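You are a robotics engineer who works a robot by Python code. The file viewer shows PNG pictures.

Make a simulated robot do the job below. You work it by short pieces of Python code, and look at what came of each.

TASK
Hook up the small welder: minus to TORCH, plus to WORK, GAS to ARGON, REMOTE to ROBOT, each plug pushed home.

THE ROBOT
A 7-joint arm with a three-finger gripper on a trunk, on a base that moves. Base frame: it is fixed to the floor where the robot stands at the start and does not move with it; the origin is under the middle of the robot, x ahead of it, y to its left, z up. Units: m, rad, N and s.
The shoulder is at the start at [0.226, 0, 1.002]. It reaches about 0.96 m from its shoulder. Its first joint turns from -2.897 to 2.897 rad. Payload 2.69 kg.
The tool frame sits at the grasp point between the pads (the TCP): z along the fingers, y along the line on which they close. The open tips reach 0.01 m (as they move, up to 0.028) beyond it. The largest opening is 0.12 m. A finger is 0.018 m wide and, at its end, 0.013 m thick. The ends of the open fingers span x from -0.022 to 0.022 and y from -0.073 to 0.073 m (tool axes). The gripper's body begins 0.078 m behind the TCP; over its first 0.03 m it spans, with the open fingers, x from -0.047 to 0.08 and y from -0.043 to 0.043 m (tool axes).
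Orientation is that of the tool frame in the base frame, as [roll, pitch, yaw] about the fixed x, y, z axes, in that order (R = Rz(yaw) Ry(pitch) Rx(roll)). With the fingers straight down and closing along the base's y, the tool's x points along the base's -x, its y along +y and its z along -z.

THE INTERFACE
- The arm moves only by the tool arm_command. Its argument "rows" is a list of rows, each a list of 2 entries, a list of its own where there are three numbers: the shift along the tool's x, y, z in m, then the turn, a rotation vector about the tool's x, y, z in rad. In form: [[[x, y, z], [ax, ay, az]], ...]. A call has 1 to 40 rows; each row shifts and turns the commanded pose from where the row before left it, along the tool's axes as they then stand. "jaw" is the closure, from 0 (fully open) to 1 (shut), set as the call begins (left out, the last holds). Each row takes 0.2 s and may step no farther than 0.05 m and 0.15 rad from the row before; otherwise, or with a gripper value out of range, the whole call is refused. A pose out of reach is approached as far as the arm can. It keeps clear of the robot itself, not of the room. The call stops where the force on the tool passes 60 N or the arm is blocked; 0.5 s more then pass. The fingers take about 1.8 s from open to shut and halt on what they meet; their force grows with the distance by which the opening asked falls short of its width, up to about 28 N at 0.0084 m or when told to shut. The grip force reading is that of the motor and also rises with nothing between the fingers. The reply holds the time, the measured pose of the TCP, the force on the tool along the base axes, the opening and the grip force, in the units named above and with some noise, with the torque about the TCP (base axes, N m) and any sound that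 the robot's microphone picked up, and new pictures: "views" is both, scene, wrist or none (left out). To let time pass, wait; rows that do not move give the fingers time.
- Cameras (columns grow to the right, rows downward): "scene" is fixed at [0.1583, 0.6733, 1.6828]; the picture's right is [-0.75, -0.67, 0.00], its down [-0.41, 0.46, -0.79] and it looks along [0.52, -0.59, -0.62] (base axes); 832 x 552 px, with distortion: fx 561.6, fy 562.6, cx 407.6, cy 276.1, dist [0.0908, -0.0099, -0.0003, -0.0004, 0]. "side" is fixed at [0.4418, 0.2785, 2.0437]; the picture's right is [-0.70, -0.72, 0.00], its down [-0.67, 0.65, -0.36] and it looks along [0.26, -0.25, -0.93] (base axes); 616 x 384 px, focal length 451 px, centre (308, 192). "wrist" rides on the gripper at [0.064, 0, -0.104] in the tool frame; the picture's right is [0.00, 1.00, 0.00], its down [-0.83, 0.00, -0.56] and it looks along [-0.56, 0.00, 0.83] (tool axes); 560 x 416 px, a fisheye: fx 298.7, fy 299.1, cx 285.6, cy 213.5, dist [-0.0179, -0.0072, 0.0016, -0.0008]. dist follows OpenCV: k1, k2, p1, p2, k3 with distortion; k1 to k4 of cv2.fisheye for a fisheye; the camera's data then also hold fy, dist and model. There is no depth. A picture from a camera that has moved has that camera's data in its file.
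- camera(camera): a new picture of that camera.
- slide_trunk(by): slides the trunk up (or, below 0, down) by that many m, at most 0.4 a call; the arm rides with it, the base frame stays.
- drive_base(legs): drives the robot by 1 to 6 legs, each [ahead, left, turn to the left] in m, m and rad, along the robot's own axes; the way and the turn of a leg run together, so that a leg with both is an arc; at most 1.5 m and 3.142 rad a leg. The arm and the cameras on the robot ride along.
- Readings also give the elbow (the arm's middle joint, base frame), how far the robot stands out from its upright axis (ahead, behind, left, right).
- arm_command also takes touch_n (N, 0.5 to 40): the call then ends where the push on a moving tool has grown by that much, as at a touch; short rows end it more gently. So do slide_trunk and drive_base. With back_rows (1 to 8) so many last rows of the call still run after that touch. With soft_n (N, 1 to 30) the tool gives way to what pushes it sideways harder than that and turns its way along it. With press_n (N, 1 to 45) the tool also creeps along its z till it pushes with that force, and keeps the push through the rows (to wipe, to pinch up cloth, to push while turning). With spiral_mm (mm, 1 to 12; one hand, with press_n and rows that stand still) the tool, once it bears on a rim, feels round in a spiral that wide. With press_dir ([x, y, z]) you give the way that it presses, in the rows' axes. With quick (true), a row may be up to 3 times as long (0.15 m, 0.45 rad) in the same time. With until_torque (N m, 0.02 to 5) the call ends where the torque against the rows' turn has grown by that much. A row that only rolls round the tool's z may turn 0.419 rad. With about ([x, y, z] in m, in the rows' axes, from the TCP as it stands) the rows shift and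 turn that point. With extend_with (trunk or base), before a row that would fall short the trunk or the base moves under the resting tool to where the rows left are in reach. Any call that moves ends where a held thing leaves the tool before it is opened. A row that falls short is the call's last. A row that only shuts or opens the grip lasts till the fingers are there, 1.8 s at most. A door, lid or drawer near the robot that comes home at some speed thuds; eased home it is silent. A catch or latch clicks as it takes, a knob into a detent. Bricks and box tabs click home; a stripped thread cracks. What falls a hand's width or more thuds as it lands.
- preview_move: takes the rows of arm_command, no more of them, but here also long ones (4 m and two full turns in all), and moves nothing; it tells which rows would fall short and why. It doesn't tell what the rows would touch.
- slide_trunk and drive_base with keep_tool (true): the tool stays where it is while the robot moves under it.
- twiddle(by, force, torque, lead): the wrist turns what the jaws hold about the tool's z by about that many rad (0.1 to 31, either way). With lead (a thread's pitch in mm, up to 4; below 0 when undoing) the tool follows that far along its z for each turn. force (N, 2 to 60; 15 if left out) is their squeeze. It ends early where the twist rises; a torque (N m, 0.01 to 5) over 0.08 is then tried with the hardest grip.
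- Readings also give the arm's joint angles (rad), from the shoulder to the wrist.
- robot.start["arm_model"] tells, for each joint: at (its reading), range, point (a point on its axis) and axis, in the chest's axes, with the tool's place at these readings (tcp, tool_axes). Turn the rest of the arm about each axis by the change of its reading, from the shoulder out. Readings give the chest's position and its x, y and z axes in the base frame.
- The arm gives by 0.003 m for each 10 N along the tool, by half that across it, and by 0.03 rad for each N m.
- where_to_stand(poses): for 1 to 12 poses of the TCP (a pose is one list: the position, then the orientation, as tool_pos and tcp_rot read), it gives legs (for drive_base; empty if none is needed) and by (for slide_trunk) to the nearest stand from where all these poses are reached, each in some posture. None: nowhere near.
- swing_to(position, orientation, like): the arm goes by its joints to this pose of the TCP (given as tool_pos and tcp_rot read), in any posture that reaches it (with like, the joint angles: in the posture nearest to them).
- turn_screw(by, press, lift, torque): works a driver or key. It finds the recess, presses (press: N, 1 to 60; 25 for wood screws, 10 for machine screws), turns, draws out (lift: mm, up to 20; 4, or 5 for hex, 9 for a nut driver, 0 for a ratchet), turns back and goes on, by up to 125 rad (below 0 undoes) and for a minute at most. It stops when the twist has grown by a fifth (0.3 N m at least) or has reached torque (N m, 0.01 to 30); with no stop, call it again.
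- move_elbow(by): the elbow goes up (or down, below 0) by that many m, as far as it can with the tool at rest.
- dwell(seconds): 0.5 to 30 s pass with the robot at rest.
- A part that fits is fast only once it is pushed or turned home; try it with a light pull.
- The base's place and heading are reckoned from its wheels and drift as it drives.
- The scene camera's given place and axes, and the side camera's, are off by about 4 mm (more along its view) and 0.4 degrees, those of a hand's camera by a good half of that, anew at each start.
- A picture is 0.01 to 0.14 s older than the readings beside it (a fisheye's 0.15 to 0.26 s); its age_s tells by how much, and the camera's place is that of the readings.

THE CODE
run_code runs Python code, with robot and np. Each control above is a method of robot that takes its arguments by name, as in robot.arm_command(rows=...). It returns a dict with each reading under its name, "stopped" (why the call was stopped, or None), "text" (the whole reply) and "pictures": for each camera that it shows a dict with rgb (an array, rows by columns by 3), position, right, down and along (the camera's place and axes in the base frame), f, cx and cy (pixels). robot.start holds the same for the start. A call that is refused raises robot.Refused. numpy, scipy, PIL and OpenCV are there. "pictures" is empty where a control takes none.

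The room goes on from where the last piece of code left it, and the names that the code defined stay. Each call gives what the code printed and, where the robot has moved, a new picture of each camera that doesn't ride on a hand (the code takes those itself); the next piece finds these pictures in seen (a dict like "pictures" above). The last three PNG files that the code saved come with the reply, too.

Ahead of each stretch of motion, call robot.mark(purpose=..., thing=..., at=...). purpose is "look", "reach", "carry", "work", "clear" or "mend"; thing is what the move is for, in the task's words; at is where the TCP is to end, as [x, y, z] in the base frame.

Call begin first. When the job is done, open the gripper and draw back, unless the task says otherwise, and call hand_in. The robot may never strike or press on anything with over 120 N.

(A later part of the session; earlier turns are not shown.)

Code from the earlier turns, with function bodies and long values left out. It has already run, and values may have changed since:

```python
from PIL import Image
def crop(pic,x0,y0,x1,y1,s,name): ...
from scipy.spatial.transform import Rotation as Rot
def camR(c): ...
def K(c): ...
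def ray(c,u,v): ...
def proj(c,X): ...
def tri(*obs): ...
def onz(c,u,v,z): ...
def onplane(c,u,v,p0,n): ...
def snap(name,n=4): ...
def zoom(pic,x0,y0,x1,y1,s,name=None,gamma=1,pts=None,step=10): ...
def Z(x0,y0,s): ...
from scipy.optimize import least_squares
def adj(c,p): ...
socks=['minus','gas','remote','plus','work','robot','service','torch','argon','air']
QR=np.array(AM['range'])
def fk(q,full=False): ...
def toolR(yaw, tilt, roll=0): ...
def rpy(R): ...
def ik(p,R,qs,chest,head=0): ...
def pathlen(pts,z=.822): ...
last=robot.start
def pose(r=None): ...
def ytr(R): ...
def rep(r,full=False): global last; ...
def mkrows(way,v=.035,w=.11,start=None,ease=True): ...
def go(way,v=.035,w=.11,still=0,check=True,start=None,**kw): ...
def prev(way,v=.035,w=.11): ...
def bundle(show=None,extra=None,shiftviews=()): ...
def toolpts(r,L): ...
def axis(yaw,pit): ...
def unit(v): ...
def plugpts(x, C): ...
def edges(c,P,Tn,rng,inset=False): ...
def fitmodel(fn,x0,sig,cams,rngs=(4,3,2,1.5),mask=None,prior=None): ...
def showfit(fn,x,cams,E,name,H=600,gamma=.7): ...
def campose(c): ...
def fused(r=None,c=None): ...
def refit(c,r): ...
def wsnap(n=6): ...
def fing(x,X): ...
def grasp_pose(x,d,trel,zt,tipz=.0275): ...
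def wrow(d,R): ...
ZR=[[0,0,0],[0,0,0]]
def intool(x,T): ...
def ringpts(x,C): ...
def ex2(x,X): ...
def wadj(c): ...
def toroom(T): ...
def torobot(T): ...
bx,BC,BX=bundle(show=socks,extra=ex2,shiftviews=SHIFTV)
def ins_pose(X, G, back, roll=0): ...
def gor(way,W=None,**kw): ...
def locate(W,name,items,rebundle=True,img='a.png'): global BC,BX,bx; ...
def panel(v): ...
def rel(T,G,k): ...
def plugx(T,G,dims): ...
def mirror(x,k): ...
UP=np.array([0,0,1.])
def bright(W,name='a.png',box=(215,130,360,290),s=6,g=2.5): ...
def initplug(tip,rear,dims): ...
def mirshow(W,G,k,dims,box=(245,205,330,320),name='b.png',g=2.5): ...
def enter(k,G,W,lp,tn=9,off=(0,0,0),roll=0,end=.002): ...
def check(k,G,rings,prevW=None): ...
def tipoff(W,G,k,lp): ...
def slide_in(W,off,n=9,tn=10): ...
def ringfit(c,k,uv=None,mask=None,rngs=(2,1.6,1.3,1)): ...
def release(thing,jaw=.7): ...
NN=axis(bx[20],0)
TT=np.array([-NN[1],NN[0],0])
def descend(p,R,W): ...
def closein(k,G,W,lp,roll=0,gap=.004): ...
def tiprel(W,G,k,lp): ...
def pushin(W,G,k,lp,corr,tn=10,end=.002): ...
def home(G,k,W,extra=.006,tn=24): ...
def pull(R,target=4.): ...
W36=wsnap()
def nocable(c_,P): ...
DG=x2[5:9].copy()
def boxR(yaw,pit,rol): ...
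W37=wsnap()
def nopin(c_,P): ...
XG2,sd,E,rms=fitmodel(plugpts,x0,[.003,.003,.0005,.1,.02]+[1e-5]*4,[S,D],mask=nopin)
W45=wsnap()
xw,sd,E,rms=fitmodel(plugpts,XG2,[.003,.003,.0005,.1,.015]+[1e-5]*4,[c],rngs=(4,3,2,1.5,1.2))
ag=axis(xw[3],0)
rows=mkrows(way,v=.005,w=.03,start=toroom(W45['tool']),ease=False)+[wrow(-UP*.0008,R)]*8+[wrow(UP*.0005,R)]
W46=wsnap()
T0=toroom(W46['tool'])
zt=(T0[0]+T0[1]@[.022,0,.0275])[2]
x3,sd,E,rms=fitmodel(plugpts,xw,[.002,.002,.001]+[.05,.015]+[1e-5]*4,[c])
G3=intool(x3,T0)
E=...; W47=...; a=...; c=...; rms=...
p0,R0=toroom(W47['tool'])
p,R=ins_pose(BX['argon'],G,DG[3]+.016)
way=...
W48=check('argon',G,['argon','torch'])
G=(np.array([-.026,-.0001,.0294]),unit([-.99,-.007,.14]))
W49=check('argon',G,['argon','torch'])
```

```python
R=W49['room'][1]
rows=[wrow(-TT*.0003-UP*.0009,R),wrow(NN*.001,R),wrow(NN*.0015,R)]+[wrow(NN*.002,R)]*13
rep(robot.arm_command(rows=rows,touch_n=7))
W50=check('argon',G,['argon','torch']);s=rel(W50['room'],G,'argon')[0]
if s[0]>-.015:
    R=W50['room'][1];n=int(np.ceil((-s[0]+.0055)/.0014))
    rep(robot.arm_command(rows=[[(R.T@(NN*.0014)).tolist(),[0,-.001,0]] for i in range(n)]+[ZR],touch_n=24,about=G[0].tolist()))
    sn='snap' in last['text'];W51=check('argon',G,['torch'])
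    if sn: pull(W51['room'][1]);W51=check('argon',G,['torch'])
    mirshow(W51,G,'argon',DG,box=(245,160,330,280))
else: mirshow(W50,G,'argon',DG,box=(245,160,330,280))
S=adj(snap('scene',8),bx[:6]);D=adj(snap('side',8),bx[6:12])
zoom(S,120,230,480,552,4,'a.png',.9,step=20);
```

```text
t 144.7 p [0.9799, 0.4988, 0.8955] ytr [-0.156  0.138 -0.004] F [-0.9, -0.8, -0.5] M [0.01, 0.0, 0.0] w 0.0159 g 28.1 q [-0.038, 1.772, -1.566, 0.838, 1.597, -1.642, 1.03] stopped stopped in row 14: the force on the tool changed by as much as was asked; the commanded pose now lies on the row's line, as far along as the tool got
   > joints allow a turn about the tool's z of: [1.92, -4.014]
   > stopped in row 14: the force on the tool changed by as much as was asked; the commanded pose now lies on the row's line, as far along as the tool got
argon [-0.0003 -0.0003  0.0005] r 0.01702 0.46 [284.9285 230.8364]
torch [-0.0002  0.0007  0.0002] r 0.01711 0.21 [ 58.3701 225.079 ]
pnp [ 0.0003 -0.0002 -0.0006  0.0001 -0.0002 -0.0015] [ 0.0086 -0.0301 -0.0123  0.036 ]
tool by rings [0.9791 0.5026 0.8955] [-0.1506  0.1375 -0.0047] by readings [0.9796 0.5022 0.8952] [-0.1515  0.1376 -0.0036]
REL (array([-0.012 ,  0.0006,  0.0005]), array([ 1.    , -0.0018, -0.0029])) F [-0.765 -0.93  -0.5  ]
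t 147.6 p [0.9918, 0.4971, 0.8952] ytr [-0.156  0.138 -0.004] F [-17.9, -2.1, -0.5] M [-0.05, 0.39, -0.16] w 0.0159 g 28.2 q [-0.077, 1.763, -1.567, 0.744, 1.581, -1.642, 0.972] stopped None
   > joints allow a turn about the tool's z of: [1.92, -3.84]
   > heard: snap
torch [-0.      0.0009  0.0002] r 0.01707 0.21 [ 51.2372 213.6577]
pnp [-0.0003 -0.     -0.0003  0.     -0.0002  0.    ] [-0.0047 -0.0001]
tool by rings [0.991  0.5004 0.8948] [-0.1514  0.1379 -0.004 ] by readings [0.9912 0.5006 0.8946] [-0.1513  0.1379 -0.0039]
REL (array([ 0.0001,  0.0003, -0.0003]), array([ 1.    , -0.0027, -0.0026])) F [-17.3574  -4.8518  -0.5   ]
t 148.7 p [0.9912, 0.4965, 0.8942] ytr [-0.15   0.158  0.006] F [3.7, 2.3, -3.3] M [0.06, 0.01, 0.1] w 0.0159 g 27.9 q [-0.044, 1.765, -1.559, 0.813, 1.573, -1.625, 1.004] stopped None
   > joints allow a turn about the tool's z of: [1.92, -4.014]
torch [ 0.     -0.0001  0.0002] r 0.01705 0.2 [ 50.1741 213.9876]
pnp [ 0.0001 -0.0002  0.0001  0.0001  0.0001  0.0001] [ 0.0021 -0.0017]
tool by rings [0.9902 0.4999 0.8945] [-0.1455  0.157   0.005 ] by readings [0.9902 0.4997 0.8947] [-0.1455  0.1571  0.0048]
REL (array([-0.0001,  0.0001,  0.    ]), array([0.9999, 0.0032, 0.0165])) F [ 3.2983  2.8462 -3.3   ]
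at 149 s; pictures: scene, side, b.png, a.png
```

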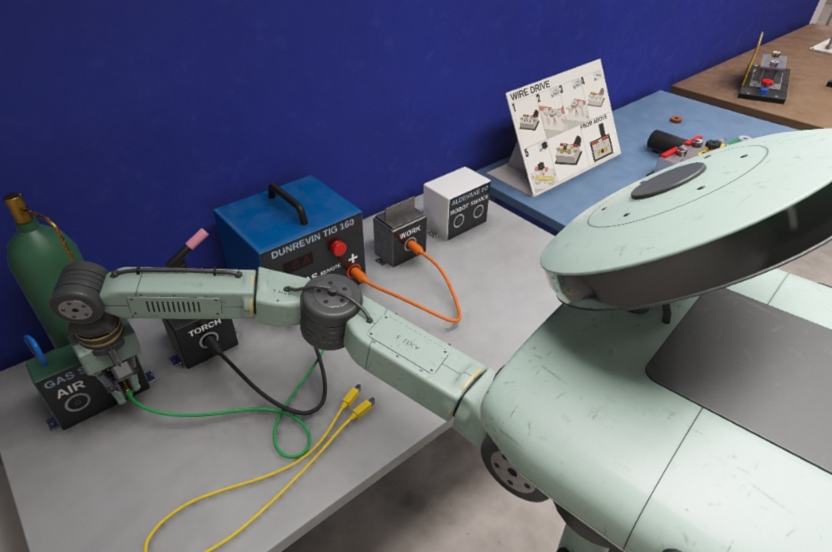

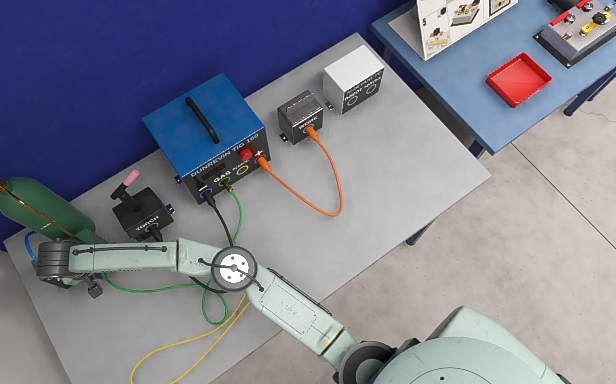

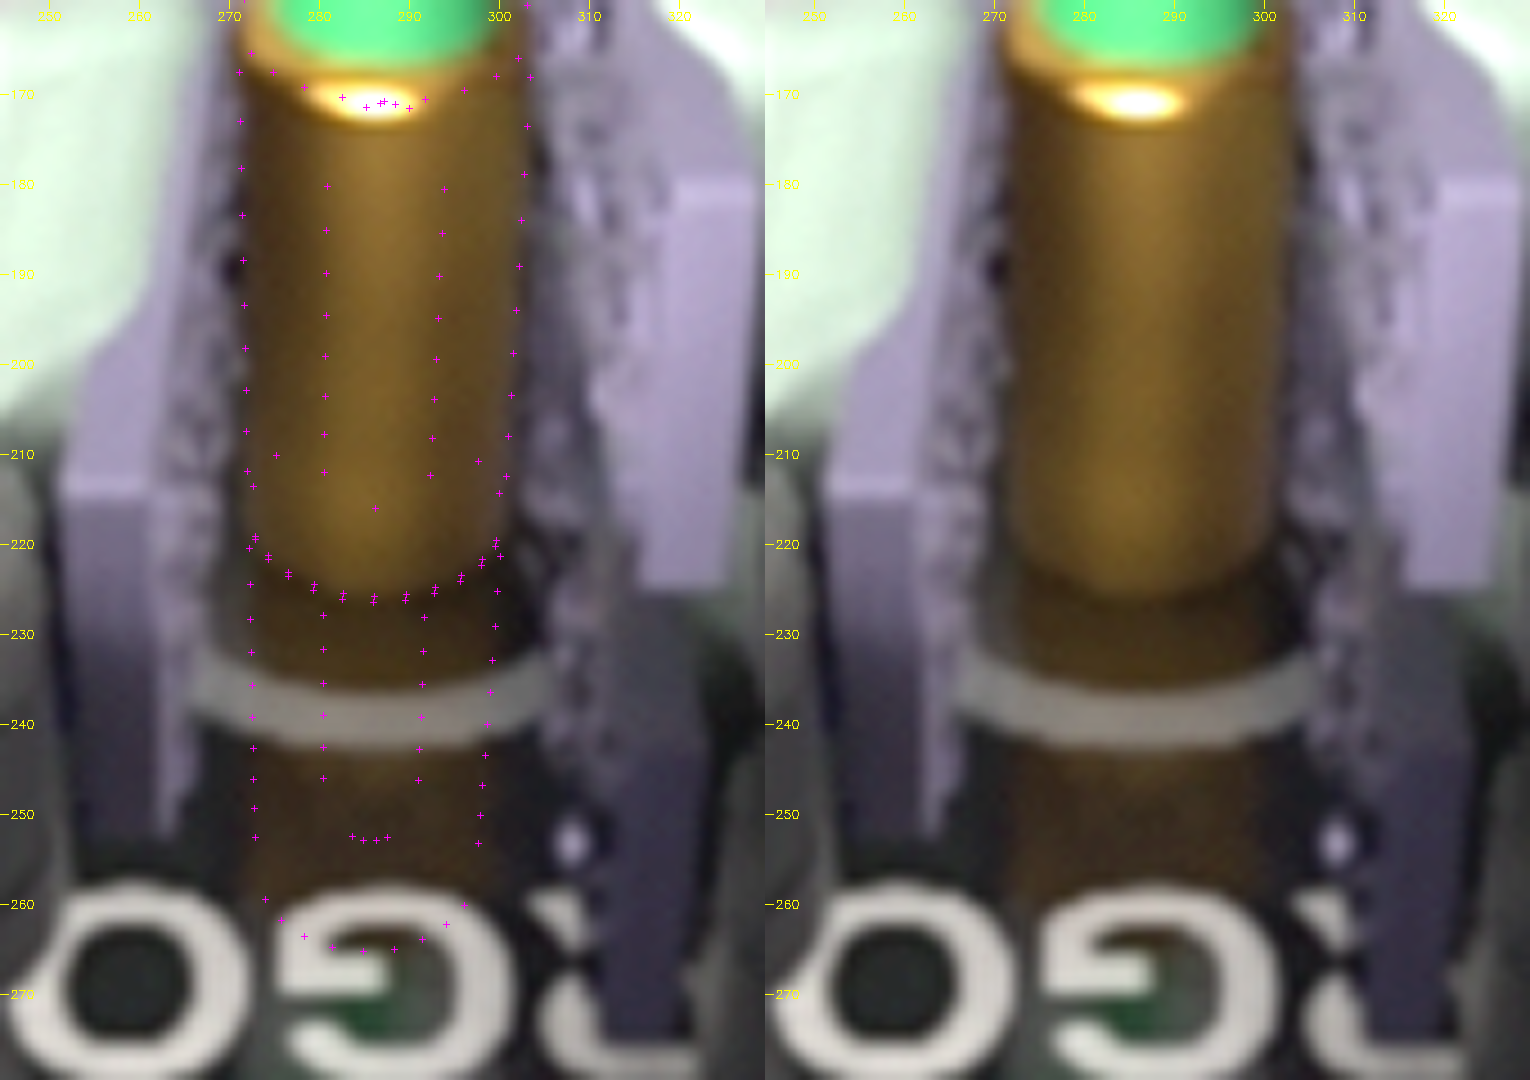

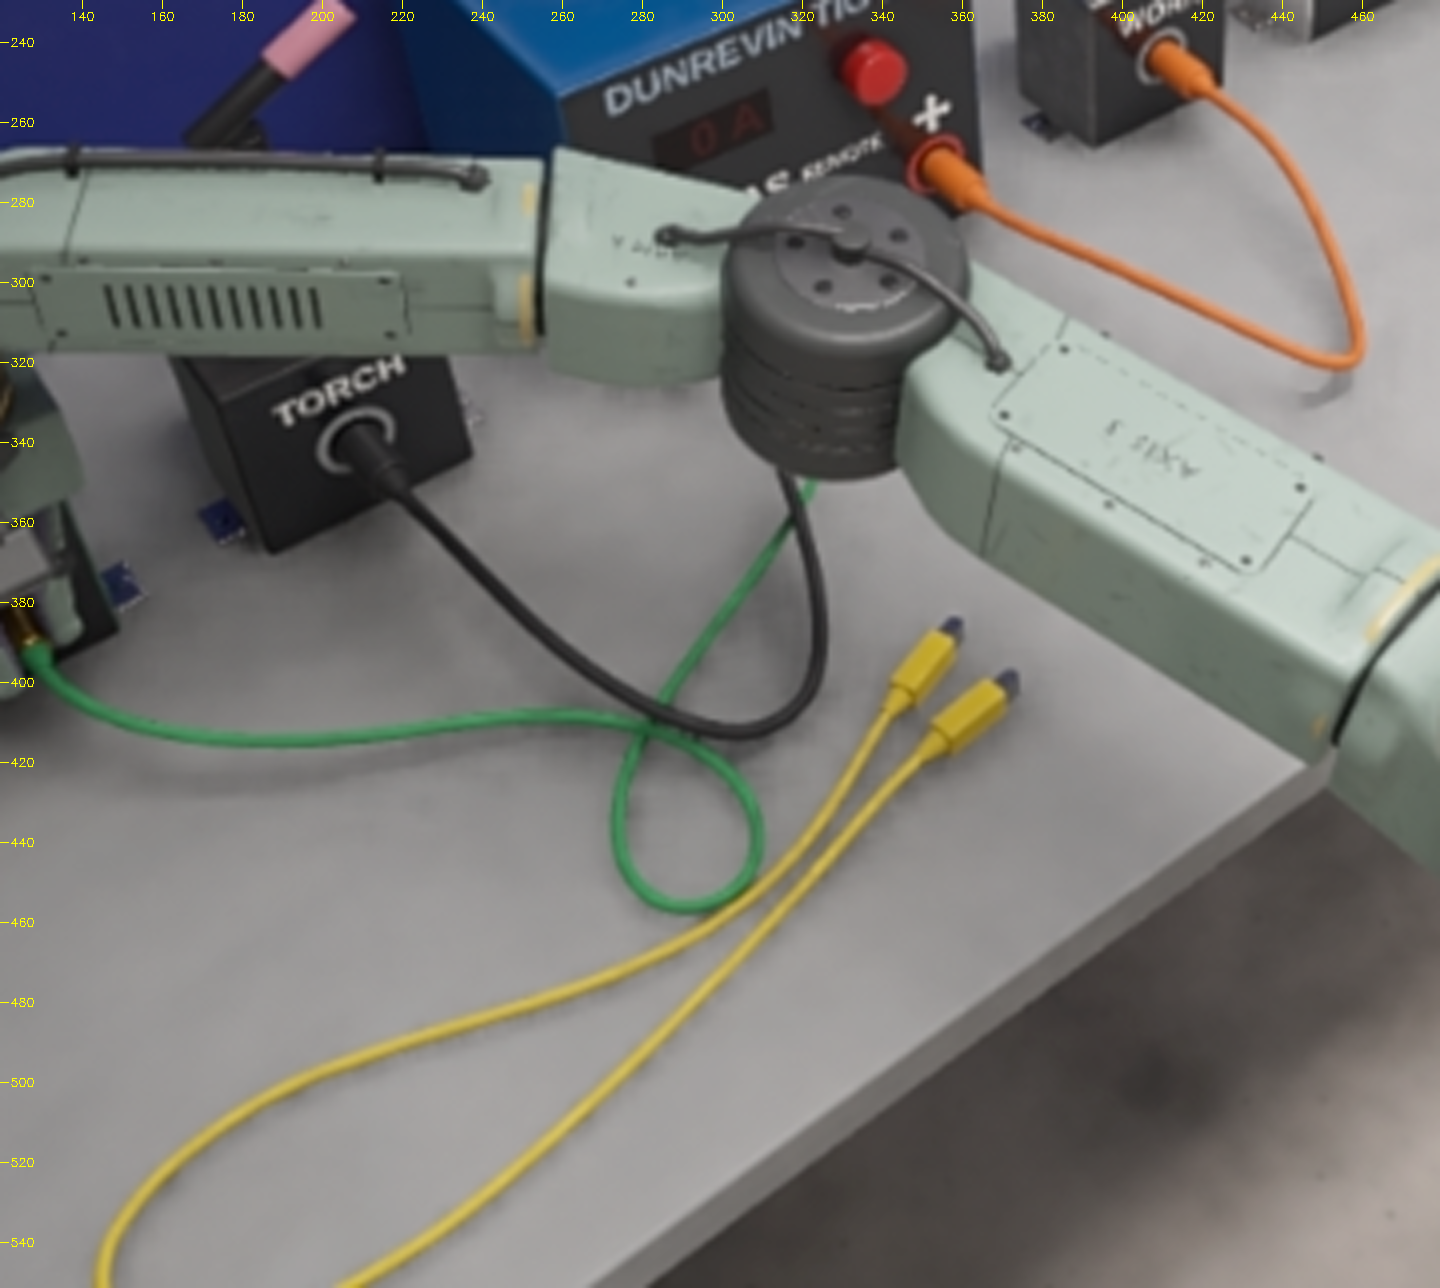

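```python
def boxpts(x,C):
    S_=x[:3];R=boxR(*x[3:6]);w,h,L,tw,th_,lt=x[6:12];Cl=R.T@(C-S_)
    P=[];Tn=[];V=[]
    for lo,hi,tong in((np.array([-L,-w/2,-h/2]),np.array([0,w/2,h/2]),0),(np.array([0,-tw/2,-th_/2]),np.array([lt,tw/2,th_/2]),1)):
        B=[lo,hi];vis=[[Cl[i]<lo[i],Cl[i]>hi[i]] for i in range(3)]
        for ax in range(3):
            i,j=[k for k in range(3) if k!=ax]
            for a in(0,1):
                for b in(0,1):
                    if tong and ax>0 and a==0: continue
                    n=8 if(ax==0 and not tong) else 4
                    for s in np.linspace(0,1,n+2)[1:-1]:
                        q=np.zeros(3);q[ax]=lo[ax]+s*(hi[ax]-lo[ax]);q[i]=B[a][i];q[j]=B[b][j]
                        P.append(q);Tn.append(np.eye(3)[ax]);V.append(vis[i][a] or vis[j][b])
    P=np.array(P);V=np.array(V);U=Cl-P;U/=np.linalg.norm(U,axis=1)[:,None]
    Q=P[:,None]+np.linspace(.001,.05,60)[None,:,None]*U[:,None]
    V&=~((Q[...,0]<0)&(Q[...,0]>-L)&(abs(Q[...,1])<w/2-.0002)&(abs(Q[...,2])<h/2-.0002)).any(1)
    V&=~((Q[...,0]<-L)&(np.hypot(Q[...,1],Q[...,2])<.0055)).any(1)
    return S_+P@R.T,np.array(Tn)@R.T,V
cs=[wadj(W37),W36['cam'],wadj(W45),BC['W5'],BC['S']]
def inimg(c_,P):
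    uv=proj(c_,P);return (uv[:,1]>3)&(uv[:,0]>3)
x0=np.array([.7051,.2104,.827,-1.625,0,0,.0137,.0147,.036,.008,.012,.012])
xy,sd,E,rms=fitmodel(boxpts,x0,[.003]*3+[.1,.03,.03]+[.001,.001,.004,.001,.001,.002],cs,rngs=(3,2.5,2,1.5,1.2),mask=inimg);print(xy,sd,rms)
showfit(boxpts,xy,cs[:3],E[:3],'a.png',620,1)
DY=xy[6:].copy()
x0=np.r_[onz(S,355,390.5,.827),-1.42,0,0,DY]
XY1,sd,E,rms=fitmodel(boxpts,x0,[.004,.004,.0002,.15,.005,.005]+[1e-5]*6,[S]);print(XY1,rms);a=showfit(boxpts,XY1,[S],E,None,600,1)
x0=np.r_[.6674,.213,.827,-1.586,0,0,DY]
XY2,sd,E,rms=fitmodel(boxpts,x0,[.004,.004,.0002,.15,.005,.005]+[1e-5]*6,[S]);print(XY2,rms)
Image.fromarray(np.hstack([a,showfit(boxpts,XY2,[S],E,None,600,1)])).save('b.png')
q=np.array([.887,1.861,-1.531,1.983,1.728,-1.653,2.473]);ch=np.array(last['chest position'])
def at(S_,R,Gs): return np.array(S_)-R@np.array(Gs),R
for nm,(p,R) in [('pick',grasp_pose(XY1,.027,.05,.8205)[:2])]+[(r,at([.88,.05,.877],toolR(-1.65,.05+.1*r,r),[-.028,0,.022])) for r in(0,.3,.6,.9,1.2,1.52)]:
    q,er,el=ik(p,R,q,ch);print(nm,np.round(q,2),round(er,4),np.round(el,3),'wrist',np.round(p-.235*R[:,2],3))
```

```text
[ 0.7057  0.2104  0.8274 -1.6596 -0.0134  0.0224  0.0136  0.0138  0.0348  0.0079  0.0116  0.0124] [0.0001 0.0001 0.0001 0.0035 0.0062 0.008  0.0001 0.0002 0.0002 0.0001 0.0003 0.0002] 0.43925982639416283
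[ 0.7095  0.2077  0.827  -1.3516 -0.0009  0.0015  0.0136  0.0138  0.0348  0.0079  0.0116  0.0124] 0.4264790275133141
[ 0.669   0.2123  0.827  -1.6041 -0.0024  0.0015  0.0136  0.0138  0.0348  0.0079  0.0116  0.0124] 0.3524164963572475
pick [ 1.05  1.8  -1.43  2.27  1.81 -1.58  2.59] 0.0 [ 0.551 -0.083  1.088] wrist [0.701 0.246 1.084]
0 [ 1.    1.81 -1.48  1.55  1.77 -1.69  2.21] 0.0001 [ 0.563 -0.073  1.092] wrist [0.883 0.091 1.132]
0.3 [ 1.17  1.79 -1.43  1.86  1.55 -1.49  2.38] 0.0 [ 0.516 -0.106  1.086] wrist [0.809 0.104 1.12 ]
0.6 [ 1.29  1.73 -1.43  2.12  1.23 -1.35  2.58] 0.0 [ 0.478 -0.129  1.065] wrist [0.742 0.117 1.085]
0.9 [ 1.37  1.62 -1.5   2.32  0.79 -1.3   2.78] 0.0 [ 0.451 -0.143  1.022] wrist [0.689 0.129 1.033]
1.2 [ 1.43  1.46 -1.65  2.43  0.26 -1.3   2.94] 0.0 [ 0.433 -0.146  0.962] wrist [0.655 0.139 0.967]
1.52 [ 1.5   1.16 -1.82  2.42 -0.35 -1.23  2.95] 0.0001 [ 0.402 -0.121  0.85 ] wrist [0.641 0.148 0.889]
at 149 s; pictures: a.png, b.png
```

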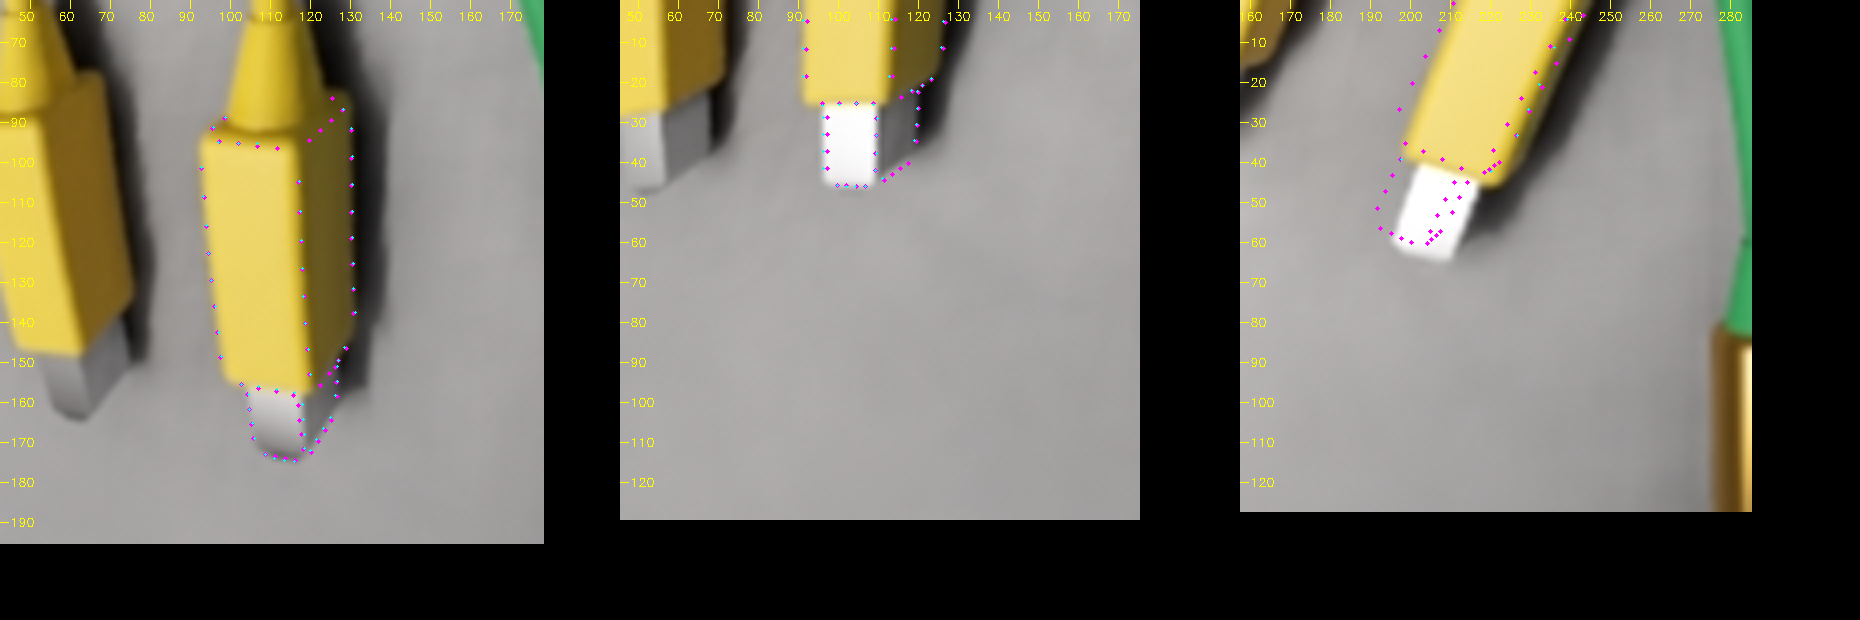

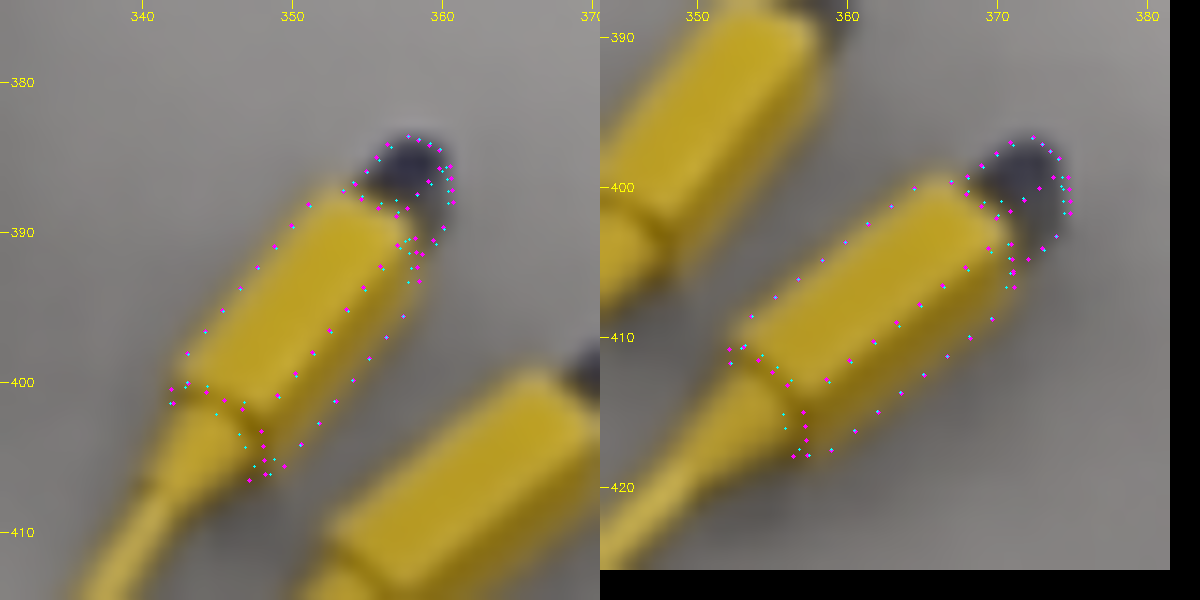

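```python
DY=np.array([.0139,.0139,.035,.008,.0117,.0124])
GY=(np.array([-.029,0,.024]),unit([-.98,0,.2]))
def ikel(p,R,qs,chest,ez):
    p_=np.array(p)-chest
    def f(q):
        a,b,pts=fk(q,True);return np.r_[(a-p_)*10,Rot.from_matrix(b@R.T).as_rotvec()*3,(q-qs)*.002,(pts[3][2]+chest[2]-ez)*.3]
    s=least_squares(f,np.clip(qs,QR[:,0]+.051,QR[:,1]-.051),bounds=(QR[:,0]+.05,QR[:,1]-.05))
    return s.x,np.linalg.norm(s.fun[:6]),fk(s.x,True)[2][3]+chest
q=np.array([1.05,1.8,-1.43,2.27,-1.33,1.58,-.55])
L=[('pick',grasp_pose(XY1,.027,.05,.8205)[:2])]+[(r,at([.88,.05,.877],toolR(-1.65,.05+.1*r,r),[-.028,0,.022])) for r in(0,.5,1.,1.3,1.52)]
for nm,(p,R) in L+L[1:2]+[('remote',ins_pose(BX['remote'],GY,0)),('pick2',grasp_pose(XY2,.027,.05,.8205)[:2])]:
    q,er,el=ikel(p,R,q,ch,1.12);print(nm,np.round(q,2),round(er,4),np.round(el,3))
for d in((0,-.3),(-.03,-.35)):
    ch2=ch+[*d,0];print(d)
    L=[(r,at([.835,-.235,.877],toolR(-1.65,.05+.05*r,r),[-.028,0,.022])) for r in(0,.5,1.,1.3,1.52)]
    for nm,(p,R) in L+L[:1]+[('robot',ins_pose(BX['robot'],GY,0))]:
        q,er,el=ikel(p,R,q,ch2,1.12);print(nm,np.round(q,2),round(er,4),np.round(el,3))
a=zoom(D,195,170,290,250,10,None,.8);Image.fromarray(a).save('a.png')
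```

```text
pick [ 1.06  1.89 -1.47  2.27 -1.28  1.48 -0.58] 0.0 [ 0.543 -0.077  1.12 ]
0 [ 1.01  1.9  -1.57  1.55 -1.28  1.6  -0.95] 0.0 [ 0.558 -0.067  1.12 ]
0.5 [ 1.27  1.9  -1.5   2.04 -1.71  1.25 -0.6 ] 0.0 [ 0.481 -0.112  1.12 ]
1.0 [ 1.38  1.91 -1.68  2.37 -2.49  1.09 -0.  ] 0.0 [ 0.445 -0.125  1.12 ]
1.3 [ 1.23  2.11 -1.91  2.43 -2.81  1.22  0.49] 0.3165 [ 0.483 -0.082  1.179]
1.52 [ 1.    2.11 -2.02  2.41 -2.81  1.52  0.66] 0.771 [ 0.543 -0.047  1.176]
0 [ 1.01  1.9  -1.57  1.55 -1.28  1.6  -0.95] 0.0 [ 0.558 -0.067  1.12 ]
remote [ 1.08  1.91 -1.61  1.59 -1.36  1.37 -2.48] 0.0 [ 0.537 -0.081  1.12 ]
pick2 [ 1.09  1.89 -1.43  2.37 -1.26  1.49 -0.26] 0.0 [ 0.536 -0.082  1.12 ]
(0, -0.3)
0 [ 1.1   1.9  -1.51  1.74 -1.28  1.61 -0.84] 0.0 [ 0.531 -0.385  1.12 ]
0.5 [ 1.36  1.89 -1.45  2.19 -1.7   1.26 -0.54] 0.0 [ 0.451 -0.423  1.12 ]
1.0 [ 1.49  1.91 -1.64  2.52 -2.51  1.09  0.02] 0.001 [ 0.41  -0.434  1.12 ]
1.3 [ 1.57  1.23 -1.55  2.52 -2.81  1.23 -0.49] 0.4065 [ 0.381 -0.437  0.883]
1.52 [ 1.95 -1.1  -1.23  2.52 -2.73  1.16 -2.92] 0.143 [0.494 0.183 0.83 ]
0 [ 1.1   1.9  -1.51  1.74 -1.28  1.61 -0.84] 0.0 [ 0.531 -0.385  1.12 ]
robot [ 1.34  1.9  -1.57  1.69 -1.34  1.36 -2.63] 0.0 [ 0.459 -0.421  1.12 ]
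(-0.03, -0.35)
0 [ 0.95  1.9  -1.54  1.65 -1.28  1.61 -0.78] 0.0 [ 0.543 -0.403  1.12 ]
0.5 [ 1.18  1.89 -1.47  2.12 -1.73  1.31 -0.45] 0.0 [ 0.478 -0.449  1.12 ]
1.0 [ 1.27  1.91 -1.66  2.45 -2.48  1.21  0.09] 0.0 [ 0.45  -0.462  1.12 ]
1.3 [ 1.1   2.11 -1.92  2.51 -2.81  1.34  0.55] 0.2537 [ 0.488 -0.413  1.178]
1.52 [ 0.81  2.11 -2.09  2.48 -2.81  1.68  0.75] 0.6918 [ 0.556 -0.357  1.174]
0 [ 0.95  1.9  -1.54  1.65 -1.28  1.61 -0.78] 0.0 [ 0.543 -0.403  1.12 ]
robot [ 1.21  1.9  -1.58  1.66 -1.35  1.37 -2.53] 0.0 [ 0.469 -0.454  1.12 ]
at 149 s; pictures: a.png
```

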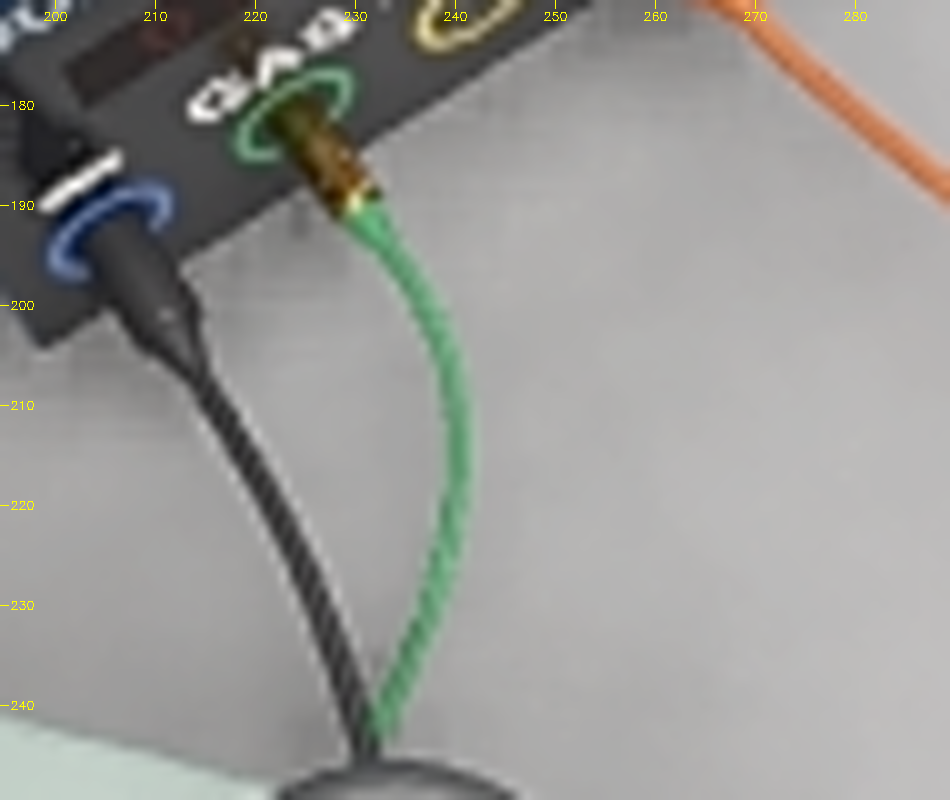

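```python
def sideR(yaw,pit,roll,trel):
    return boxR(yaw,pit,roll)@Rot.from_euler('y',-trel).as_matrix()@np.diag([-1.,1,-1])
def track(S_,yaw,pit,roll,trel,chest,ez=1.08,q=None):
    q=np.array([1.,1.81,-1.48,1.55,1.77,-1.69,2.21]) if q is None else q
    for r in np.linspace(0,roll,8):
        p,R=at(S_,sideR(yaw,pit,r,trel),[-.029,0,.02]);q,er,el=ikel(p,R,q,chest,ez)
    return np.round(q,2),round(er,3),np.round(el,3),np.round(p-.235*R[:,2],3)
for d in((0,0),(-.1,.05),(-.05,.2)):
    for yaw,pit,roll in((-1.65,0,1.45),(-1.65,-.2,1.45),(-1.65,.2,1.45),(-1.2,0,1.45),(-1.2,0,1.3)):
        print(d,yaw,pit,roll,*track([.88,.05,.877],yaw,pit,roll,.2,ch+[*d,0]))
print('orange')
for yaw,pit,roll in((-1.65,0,1.5),(-1.4,0,1.5),(-1.2,0,1.5)):
    print(yaw,pit,roll,*track([.835,-.235,.877],yaw,pit,roll,.2,ch))
```

```text
(0, 0) -1.65 0 1.45 [ 1.47  1.23 -1.78  2.43 -0.21 -1.27  2.95] 0.003 [ 0.414 -0.13   0.876] [0.645 0.148 0.906]
(0, 0) -1.65 -0.2 1.45 [ 1.51  1.1  -1.69  2.44 -0.12 -1.22  2.95] 0.003 [ 0.401 -0.114  0.835] [0.644 0.141 0.922]
(0, 0) -1.65 0.2 1.45 [ 1.42  1.37 -1.88  2.41 -0.29 -1.33  2.95] 0.002 [ 0.432 -0.139  0.92 ] [0.645 0.152 0.89 ]
(0, 0) -1.2 0 1.45 [ 1.75  1.39 -1.81  2.36 -0.1  -0.47  2.95] 0.003 [ 0.316 -0.15   0.928] [0.625 0.036 0.906]
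(0, 0) -1.2 0 1.3 [ 1.7   1.6  -1.78  2.37  0.12 -0.52  2.95] 0.001 [ 0.335 -0.159  1.006] [0.632 0.038 0.942]
(-0.1, 0.05) -1.65 0 1.45 [ 1.34  1.26 -1.66  2.09 -0.13 -1.05  2.95] 0.003 [ 0.358 -0.072  0.888] [0.645 0.148 0.906]
(-0.1, 0.05) -1.65 -0.2 1.45 [ 1.36  1.15 -1.56  2.1  -0.03 -1.02  2.95] 0.003 [ 0.351 -0.061  0.856] [0.644 0.141 0.922]
(-0.1, 0.05) -1.65 0.2 1.45 [ 1.32  1.37 -1.76  2.08 -0.22 -1.09  2.95] 0.003 [ 0.368 -0.079  0.923] [0.645 0.152 0.89 ]
(-0.1, 0.05) -1.2 0 1.45 [ 1.54  1.4  -1.72  2.01 -0.02 -0.32  2.95] 0.003 [ 0.291 -0.1    0.937] [0.625 0.036 0.906]
(-0.1, 0.05) -1.2 0 1.3 [ 1.5   1.63 -1.77  2.01  0.19 -0.35  2.95] 0.001 [ 0.308 -0.104  1.017] [0.632 0.038 0.942]
(-0.05, 0.2) -1.65 0 1.45 [ 1.67  1.33 -1.68  2.02 -0.06 -0.66  2.95] 0.003 [0.296 0.052 0.914] [0.645 0.148 0.906]
(-0.05, 0.2) -1.65 -0.2 1.45 [ 1.68  1.29 -1.61  2.02  0.12 -0.63  2.95] 0.003 [0.293 0.055 0.902] [0.644 0.141 0.922]
(-0.05, 0.2) -1.65 0.2 1.45 [ 1.66  1.38 -1.75  2.02 -0.23 -0.69  2.95] 0.003 [0.3   0.048 0.928] [0.645 0.152 0.89 ]
(-0.05, 0.2) -1.2 0 1.45 [ 1.75  1.44 -1.71  1.8   2.81 -0.1   0.13] 0.002 [0.266 0.046 0.949] [0.625 0.036 0.906]
(-0.05, 0.2) -1.2 0 1.3 [ 1.71  1.66 -1.8   1.82  2.81 -0.08  0.29] 0.001 [0.28  0.042 1.027] [0.632 0.038 0.942]
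orange
-1.65 0 1.5 [ 1.99  1.31 -1.71  2.04 -0.1  -0.36  2.95] 0.003 [ 0.237 -0.129  0.907] [ 0.598 -0.137  0.894]
-1.4 0 1.5 [ 2.01  1.37 -1.71  1.9   2.81 -0.06  0.08] 0.003 [ 0.227 -0.131  0.926] [ 0.582 -0.198  0.894]
-1.2 0 1.5 [ 1.98  1.34 -1.65  1.73  2.81 -0.41  0.05] 0.002 [ 0.238 -0.132  0.917] [ 0.579 -0.25   0.894]
at 149 s; pictures: none, as the robot has not moved
```

```python
p,R2,e=grasp_pose(XY1,.027,.08,.822)
w0=release('gas hose plug in ARGON',jaw=.78)
way=[w0,([.92,.47,.96],toolR(-.35,.14)),([.76,.30,.95],toolR(-1.05,.1)),(p+UP*.05,R2)]
robot.mark(purpose='reach',thing='remote lead, plug for REMOTE',at=torobot((p,R2))[0].tolist())
gor(way,v=.03,w=.12,still=2)
W52=wsnap();c=wadj(W52);S=adj(snap('scene',8),bx[:6]);D=adj(snap('side',8),bx[6:12])
xw,sd,E,rms=fitmodel(boxpts,XY1,[.003,.003,.0005,.1,.01,.01]+[1e-5]*6,[c],rngs=(5,4,3,2,1.5,1.2));print(xw,rms)
zoom(W52,0,0,560,416,2,'a.png',.8,step=50);showfit(boxpts,xw,[c],E,'b.png',800,1);
```

```text
t 149.7 p [0.9896, 0.4952, 0.8942] ytr [-0.149  0.156  0.008] F [0.3, 0.1, -0.5] M [0.02, -0.04, -0.02] w 0.0259 g 0.1 q [-0.042, 1.763, -1.557, 0.813, 1.573, -1.627, 1.002] stopped None
   > mean force: [-0.14, 0.36, -0.61]
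   > joints allow a turn about the tool's z of: [1.92, -4.014]
t 153.4 p [0.7016, 0.2377, 0.9015] ytr [-1.356  0.079 -0.003] F [0.3, 0.3, 0.3] M [0.02, -0.04, 0.0] w 0.0259 g 0.1 q [1.023, 1.833, -1.292, 2.225, 1.908, -1.693, 2.599] stopped None
   > mean force: [-0.18, -0.13, -0.66]
   > joints allow a turn about the tool's z of: [0.524, -5.585]
[ 0.7093  0.2081  0.8271 -1.356   0.0034  0.0085  0.0136  0.0138  0.0348  0.0079  0.0116  0.0124] 0.3070058905898563
at 153 s; pictures: scene, side, a.png, b.png
```

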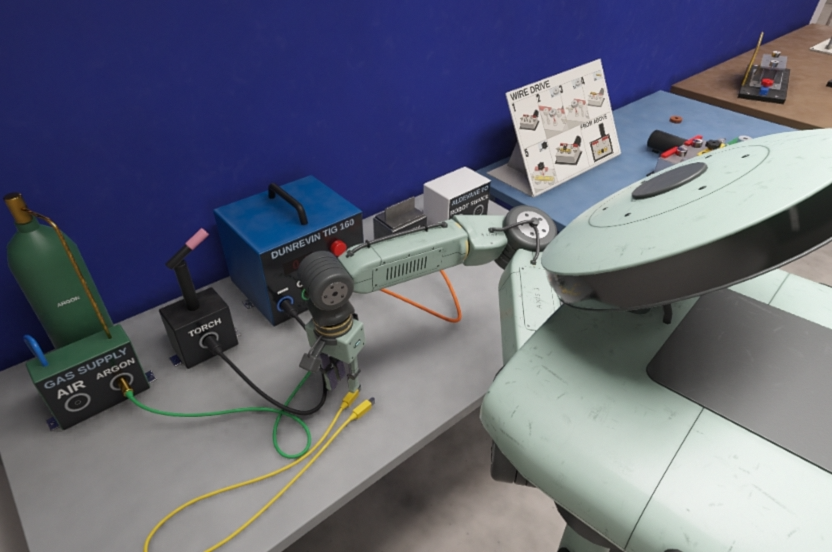

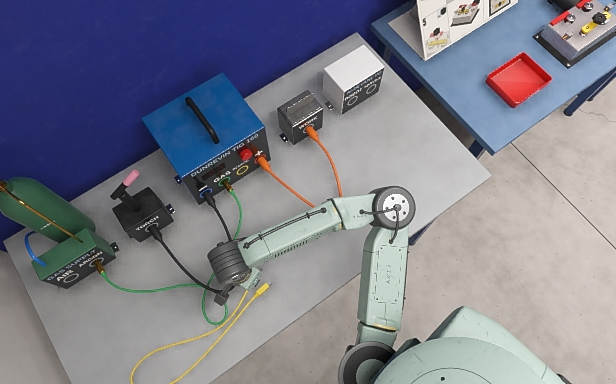

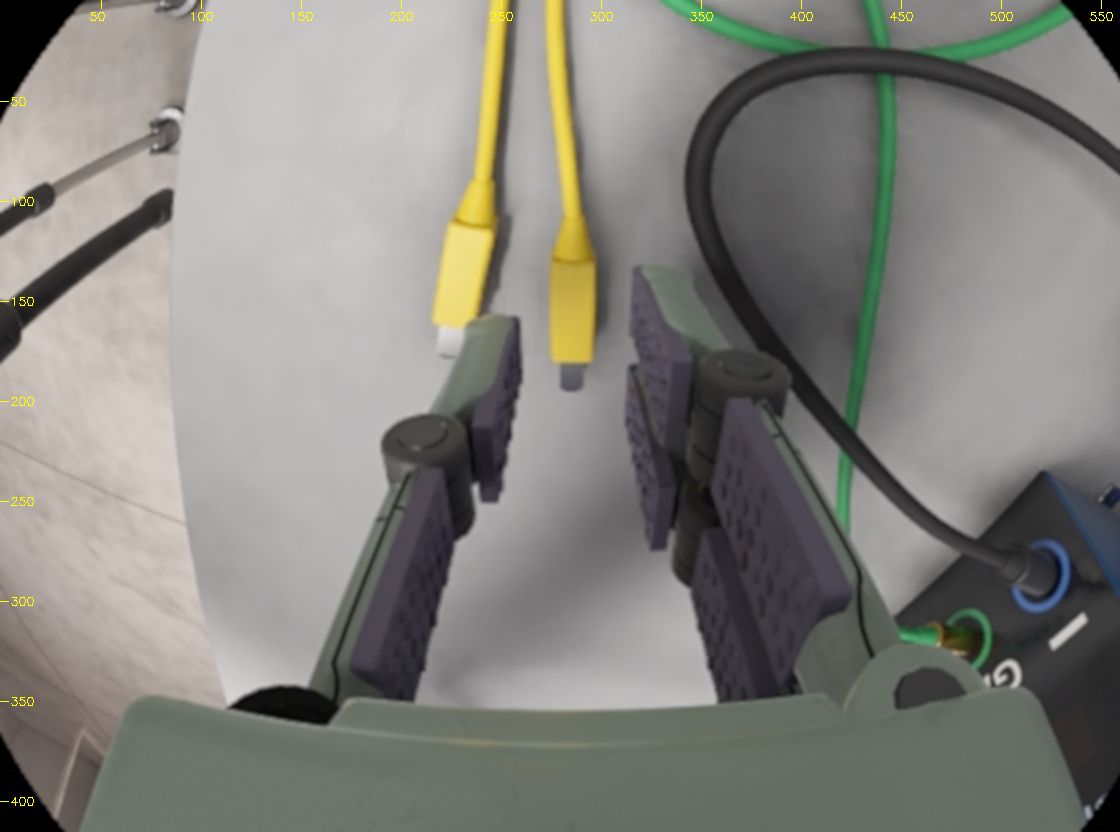

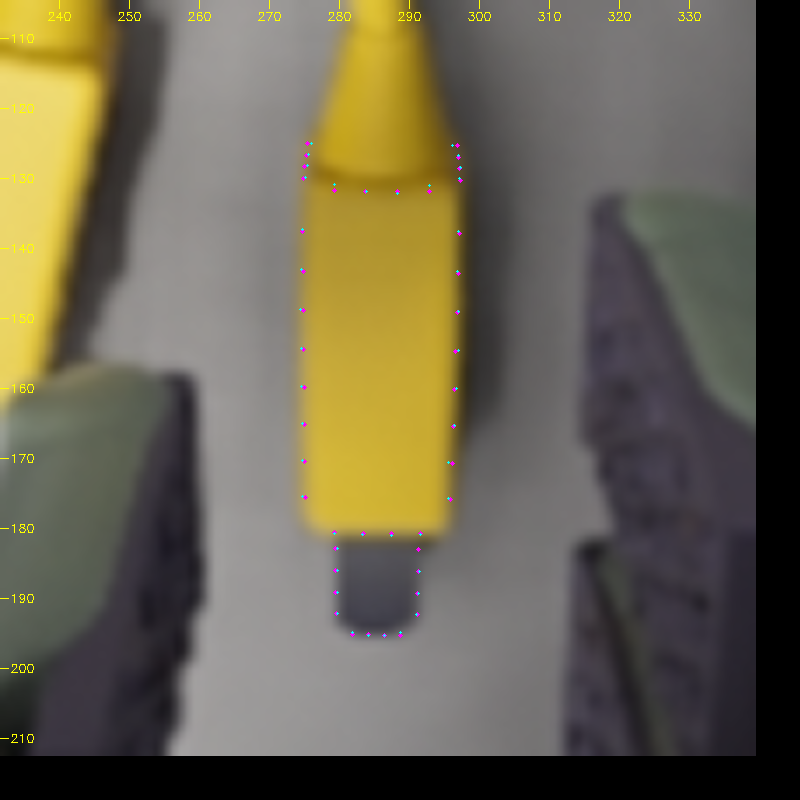

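```python
DY=xw[6:].copy()
p,R,e=grasp_pose(xw,.023,.07,.822)
st=toroom(W52['tool'])
rows=mkrows([(p+UP*.024,R),(p+UP*.003,R)],v=.005,w=.03,start=st,ease=False)+[wrow(-UP*.001,R)]*3+[ZR]
rep(robot.arm_command(rows=rows,touch_n=3,jaw=.815))
T0=toroom(fused());zt=(T0[0]+T0[1]@[.022,0,.0275])[2];print(zt,T0[0]-p)
assert zt<.8245
rep(robot.arm_command(rows=[ZR],jaw=1))
W53=wsnap();c=wadj(W53)
x4,sd,E,rms=fitmodel(boxpts,xw,[.002,.002,.0007,.03,.01,.01]+[1e-5]*6,[c],rngs=(4,3,2,1.5,1.2));print(x4,rms)
def boxintool(x,T): return T[1].T@(x[:3]-T[0]),T[1].T@boxR(*x[3:6])
GBx=boxintool(x4,toroom(W53['tool']));print(GBx)
showfit(boxpts,x4,[c],E,'b.png',800,1);zoom(W53,0,0,560,416,2,'a.png',.8,step=50)
# the green hose near GAS, from the side view and an assumed droop
zd=Z(195,170,10)
for uv,z in(((370,220),.869),((420,290),.867),((450,360),.863),((460,440),.857),((452,540),.85),((420,650),.843)): print(onz(D,*zd(*uv),z),proj(c,onz(D,*zd(*uv),z)))
```

```text
t 156.4 p [0.7043, 0.2313, 0.8528] ytr [-1.363  0.079 -0.002] F [0.5, 0.7, 0.4] M [0.01, 0.0, -0.01] w 0.022 g 0.1 q [1.035, 1.778, -1.412, 2.271, 1.792, -1.627, 2.611] stopped None
   > joints allow a turn about the tool's z of: [0.524, -5.585]
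0.8225676203146126 [0.0003 0.001  0.0007]
t 157.4 p [0.704, 0.231, 0.8527] ytr [-1.365  0.08  -0.002] F [-0.6, -1.1, -0.5] M [0.0, 0.02, 0.01] w 0.0142 g 27.6 q [1.037, 1.777, -1.412, 2.271, 1.792, -1.627, 2.611] stopped None
   > mean force: [0.16, 0.08, 0.11]
   > joints allow a turn about the tool's z of: [0.524, -5.585]
[ 0.7088  0.209   0.8281 -1.3571  0.0041  0.0076  0.0136  0.0138  0.0348  0.0079  0.0116  0.0124] 0.34890203700766376
(array([-0.0221, -0.0001,  0.0251]), array([[-0.9972,  0.002 , -0.0747],
       [ 0.0027,  1.    , -0.009 ],
       [ 0.0747, -0.0092, -0.9972]]))
[0.92   0.1114 0.869 ] [481.8717 356.8451]
[0.8954 0.1149 0.867 ] [466.7654 355.8588]
[0.8755 0.1221 0.863 ] [455.2777 350.0678]
[0.8581 0.1348 0.857 ] [447.6787 337.8308]
[0.8403 0.1547 0.85  ] [443.1945 317.579 ]
[0.8251 0.1812 0.843 ] [444.9392 287.749 ]
at 157 s; pictures: scene, side, b.png, a.png
```

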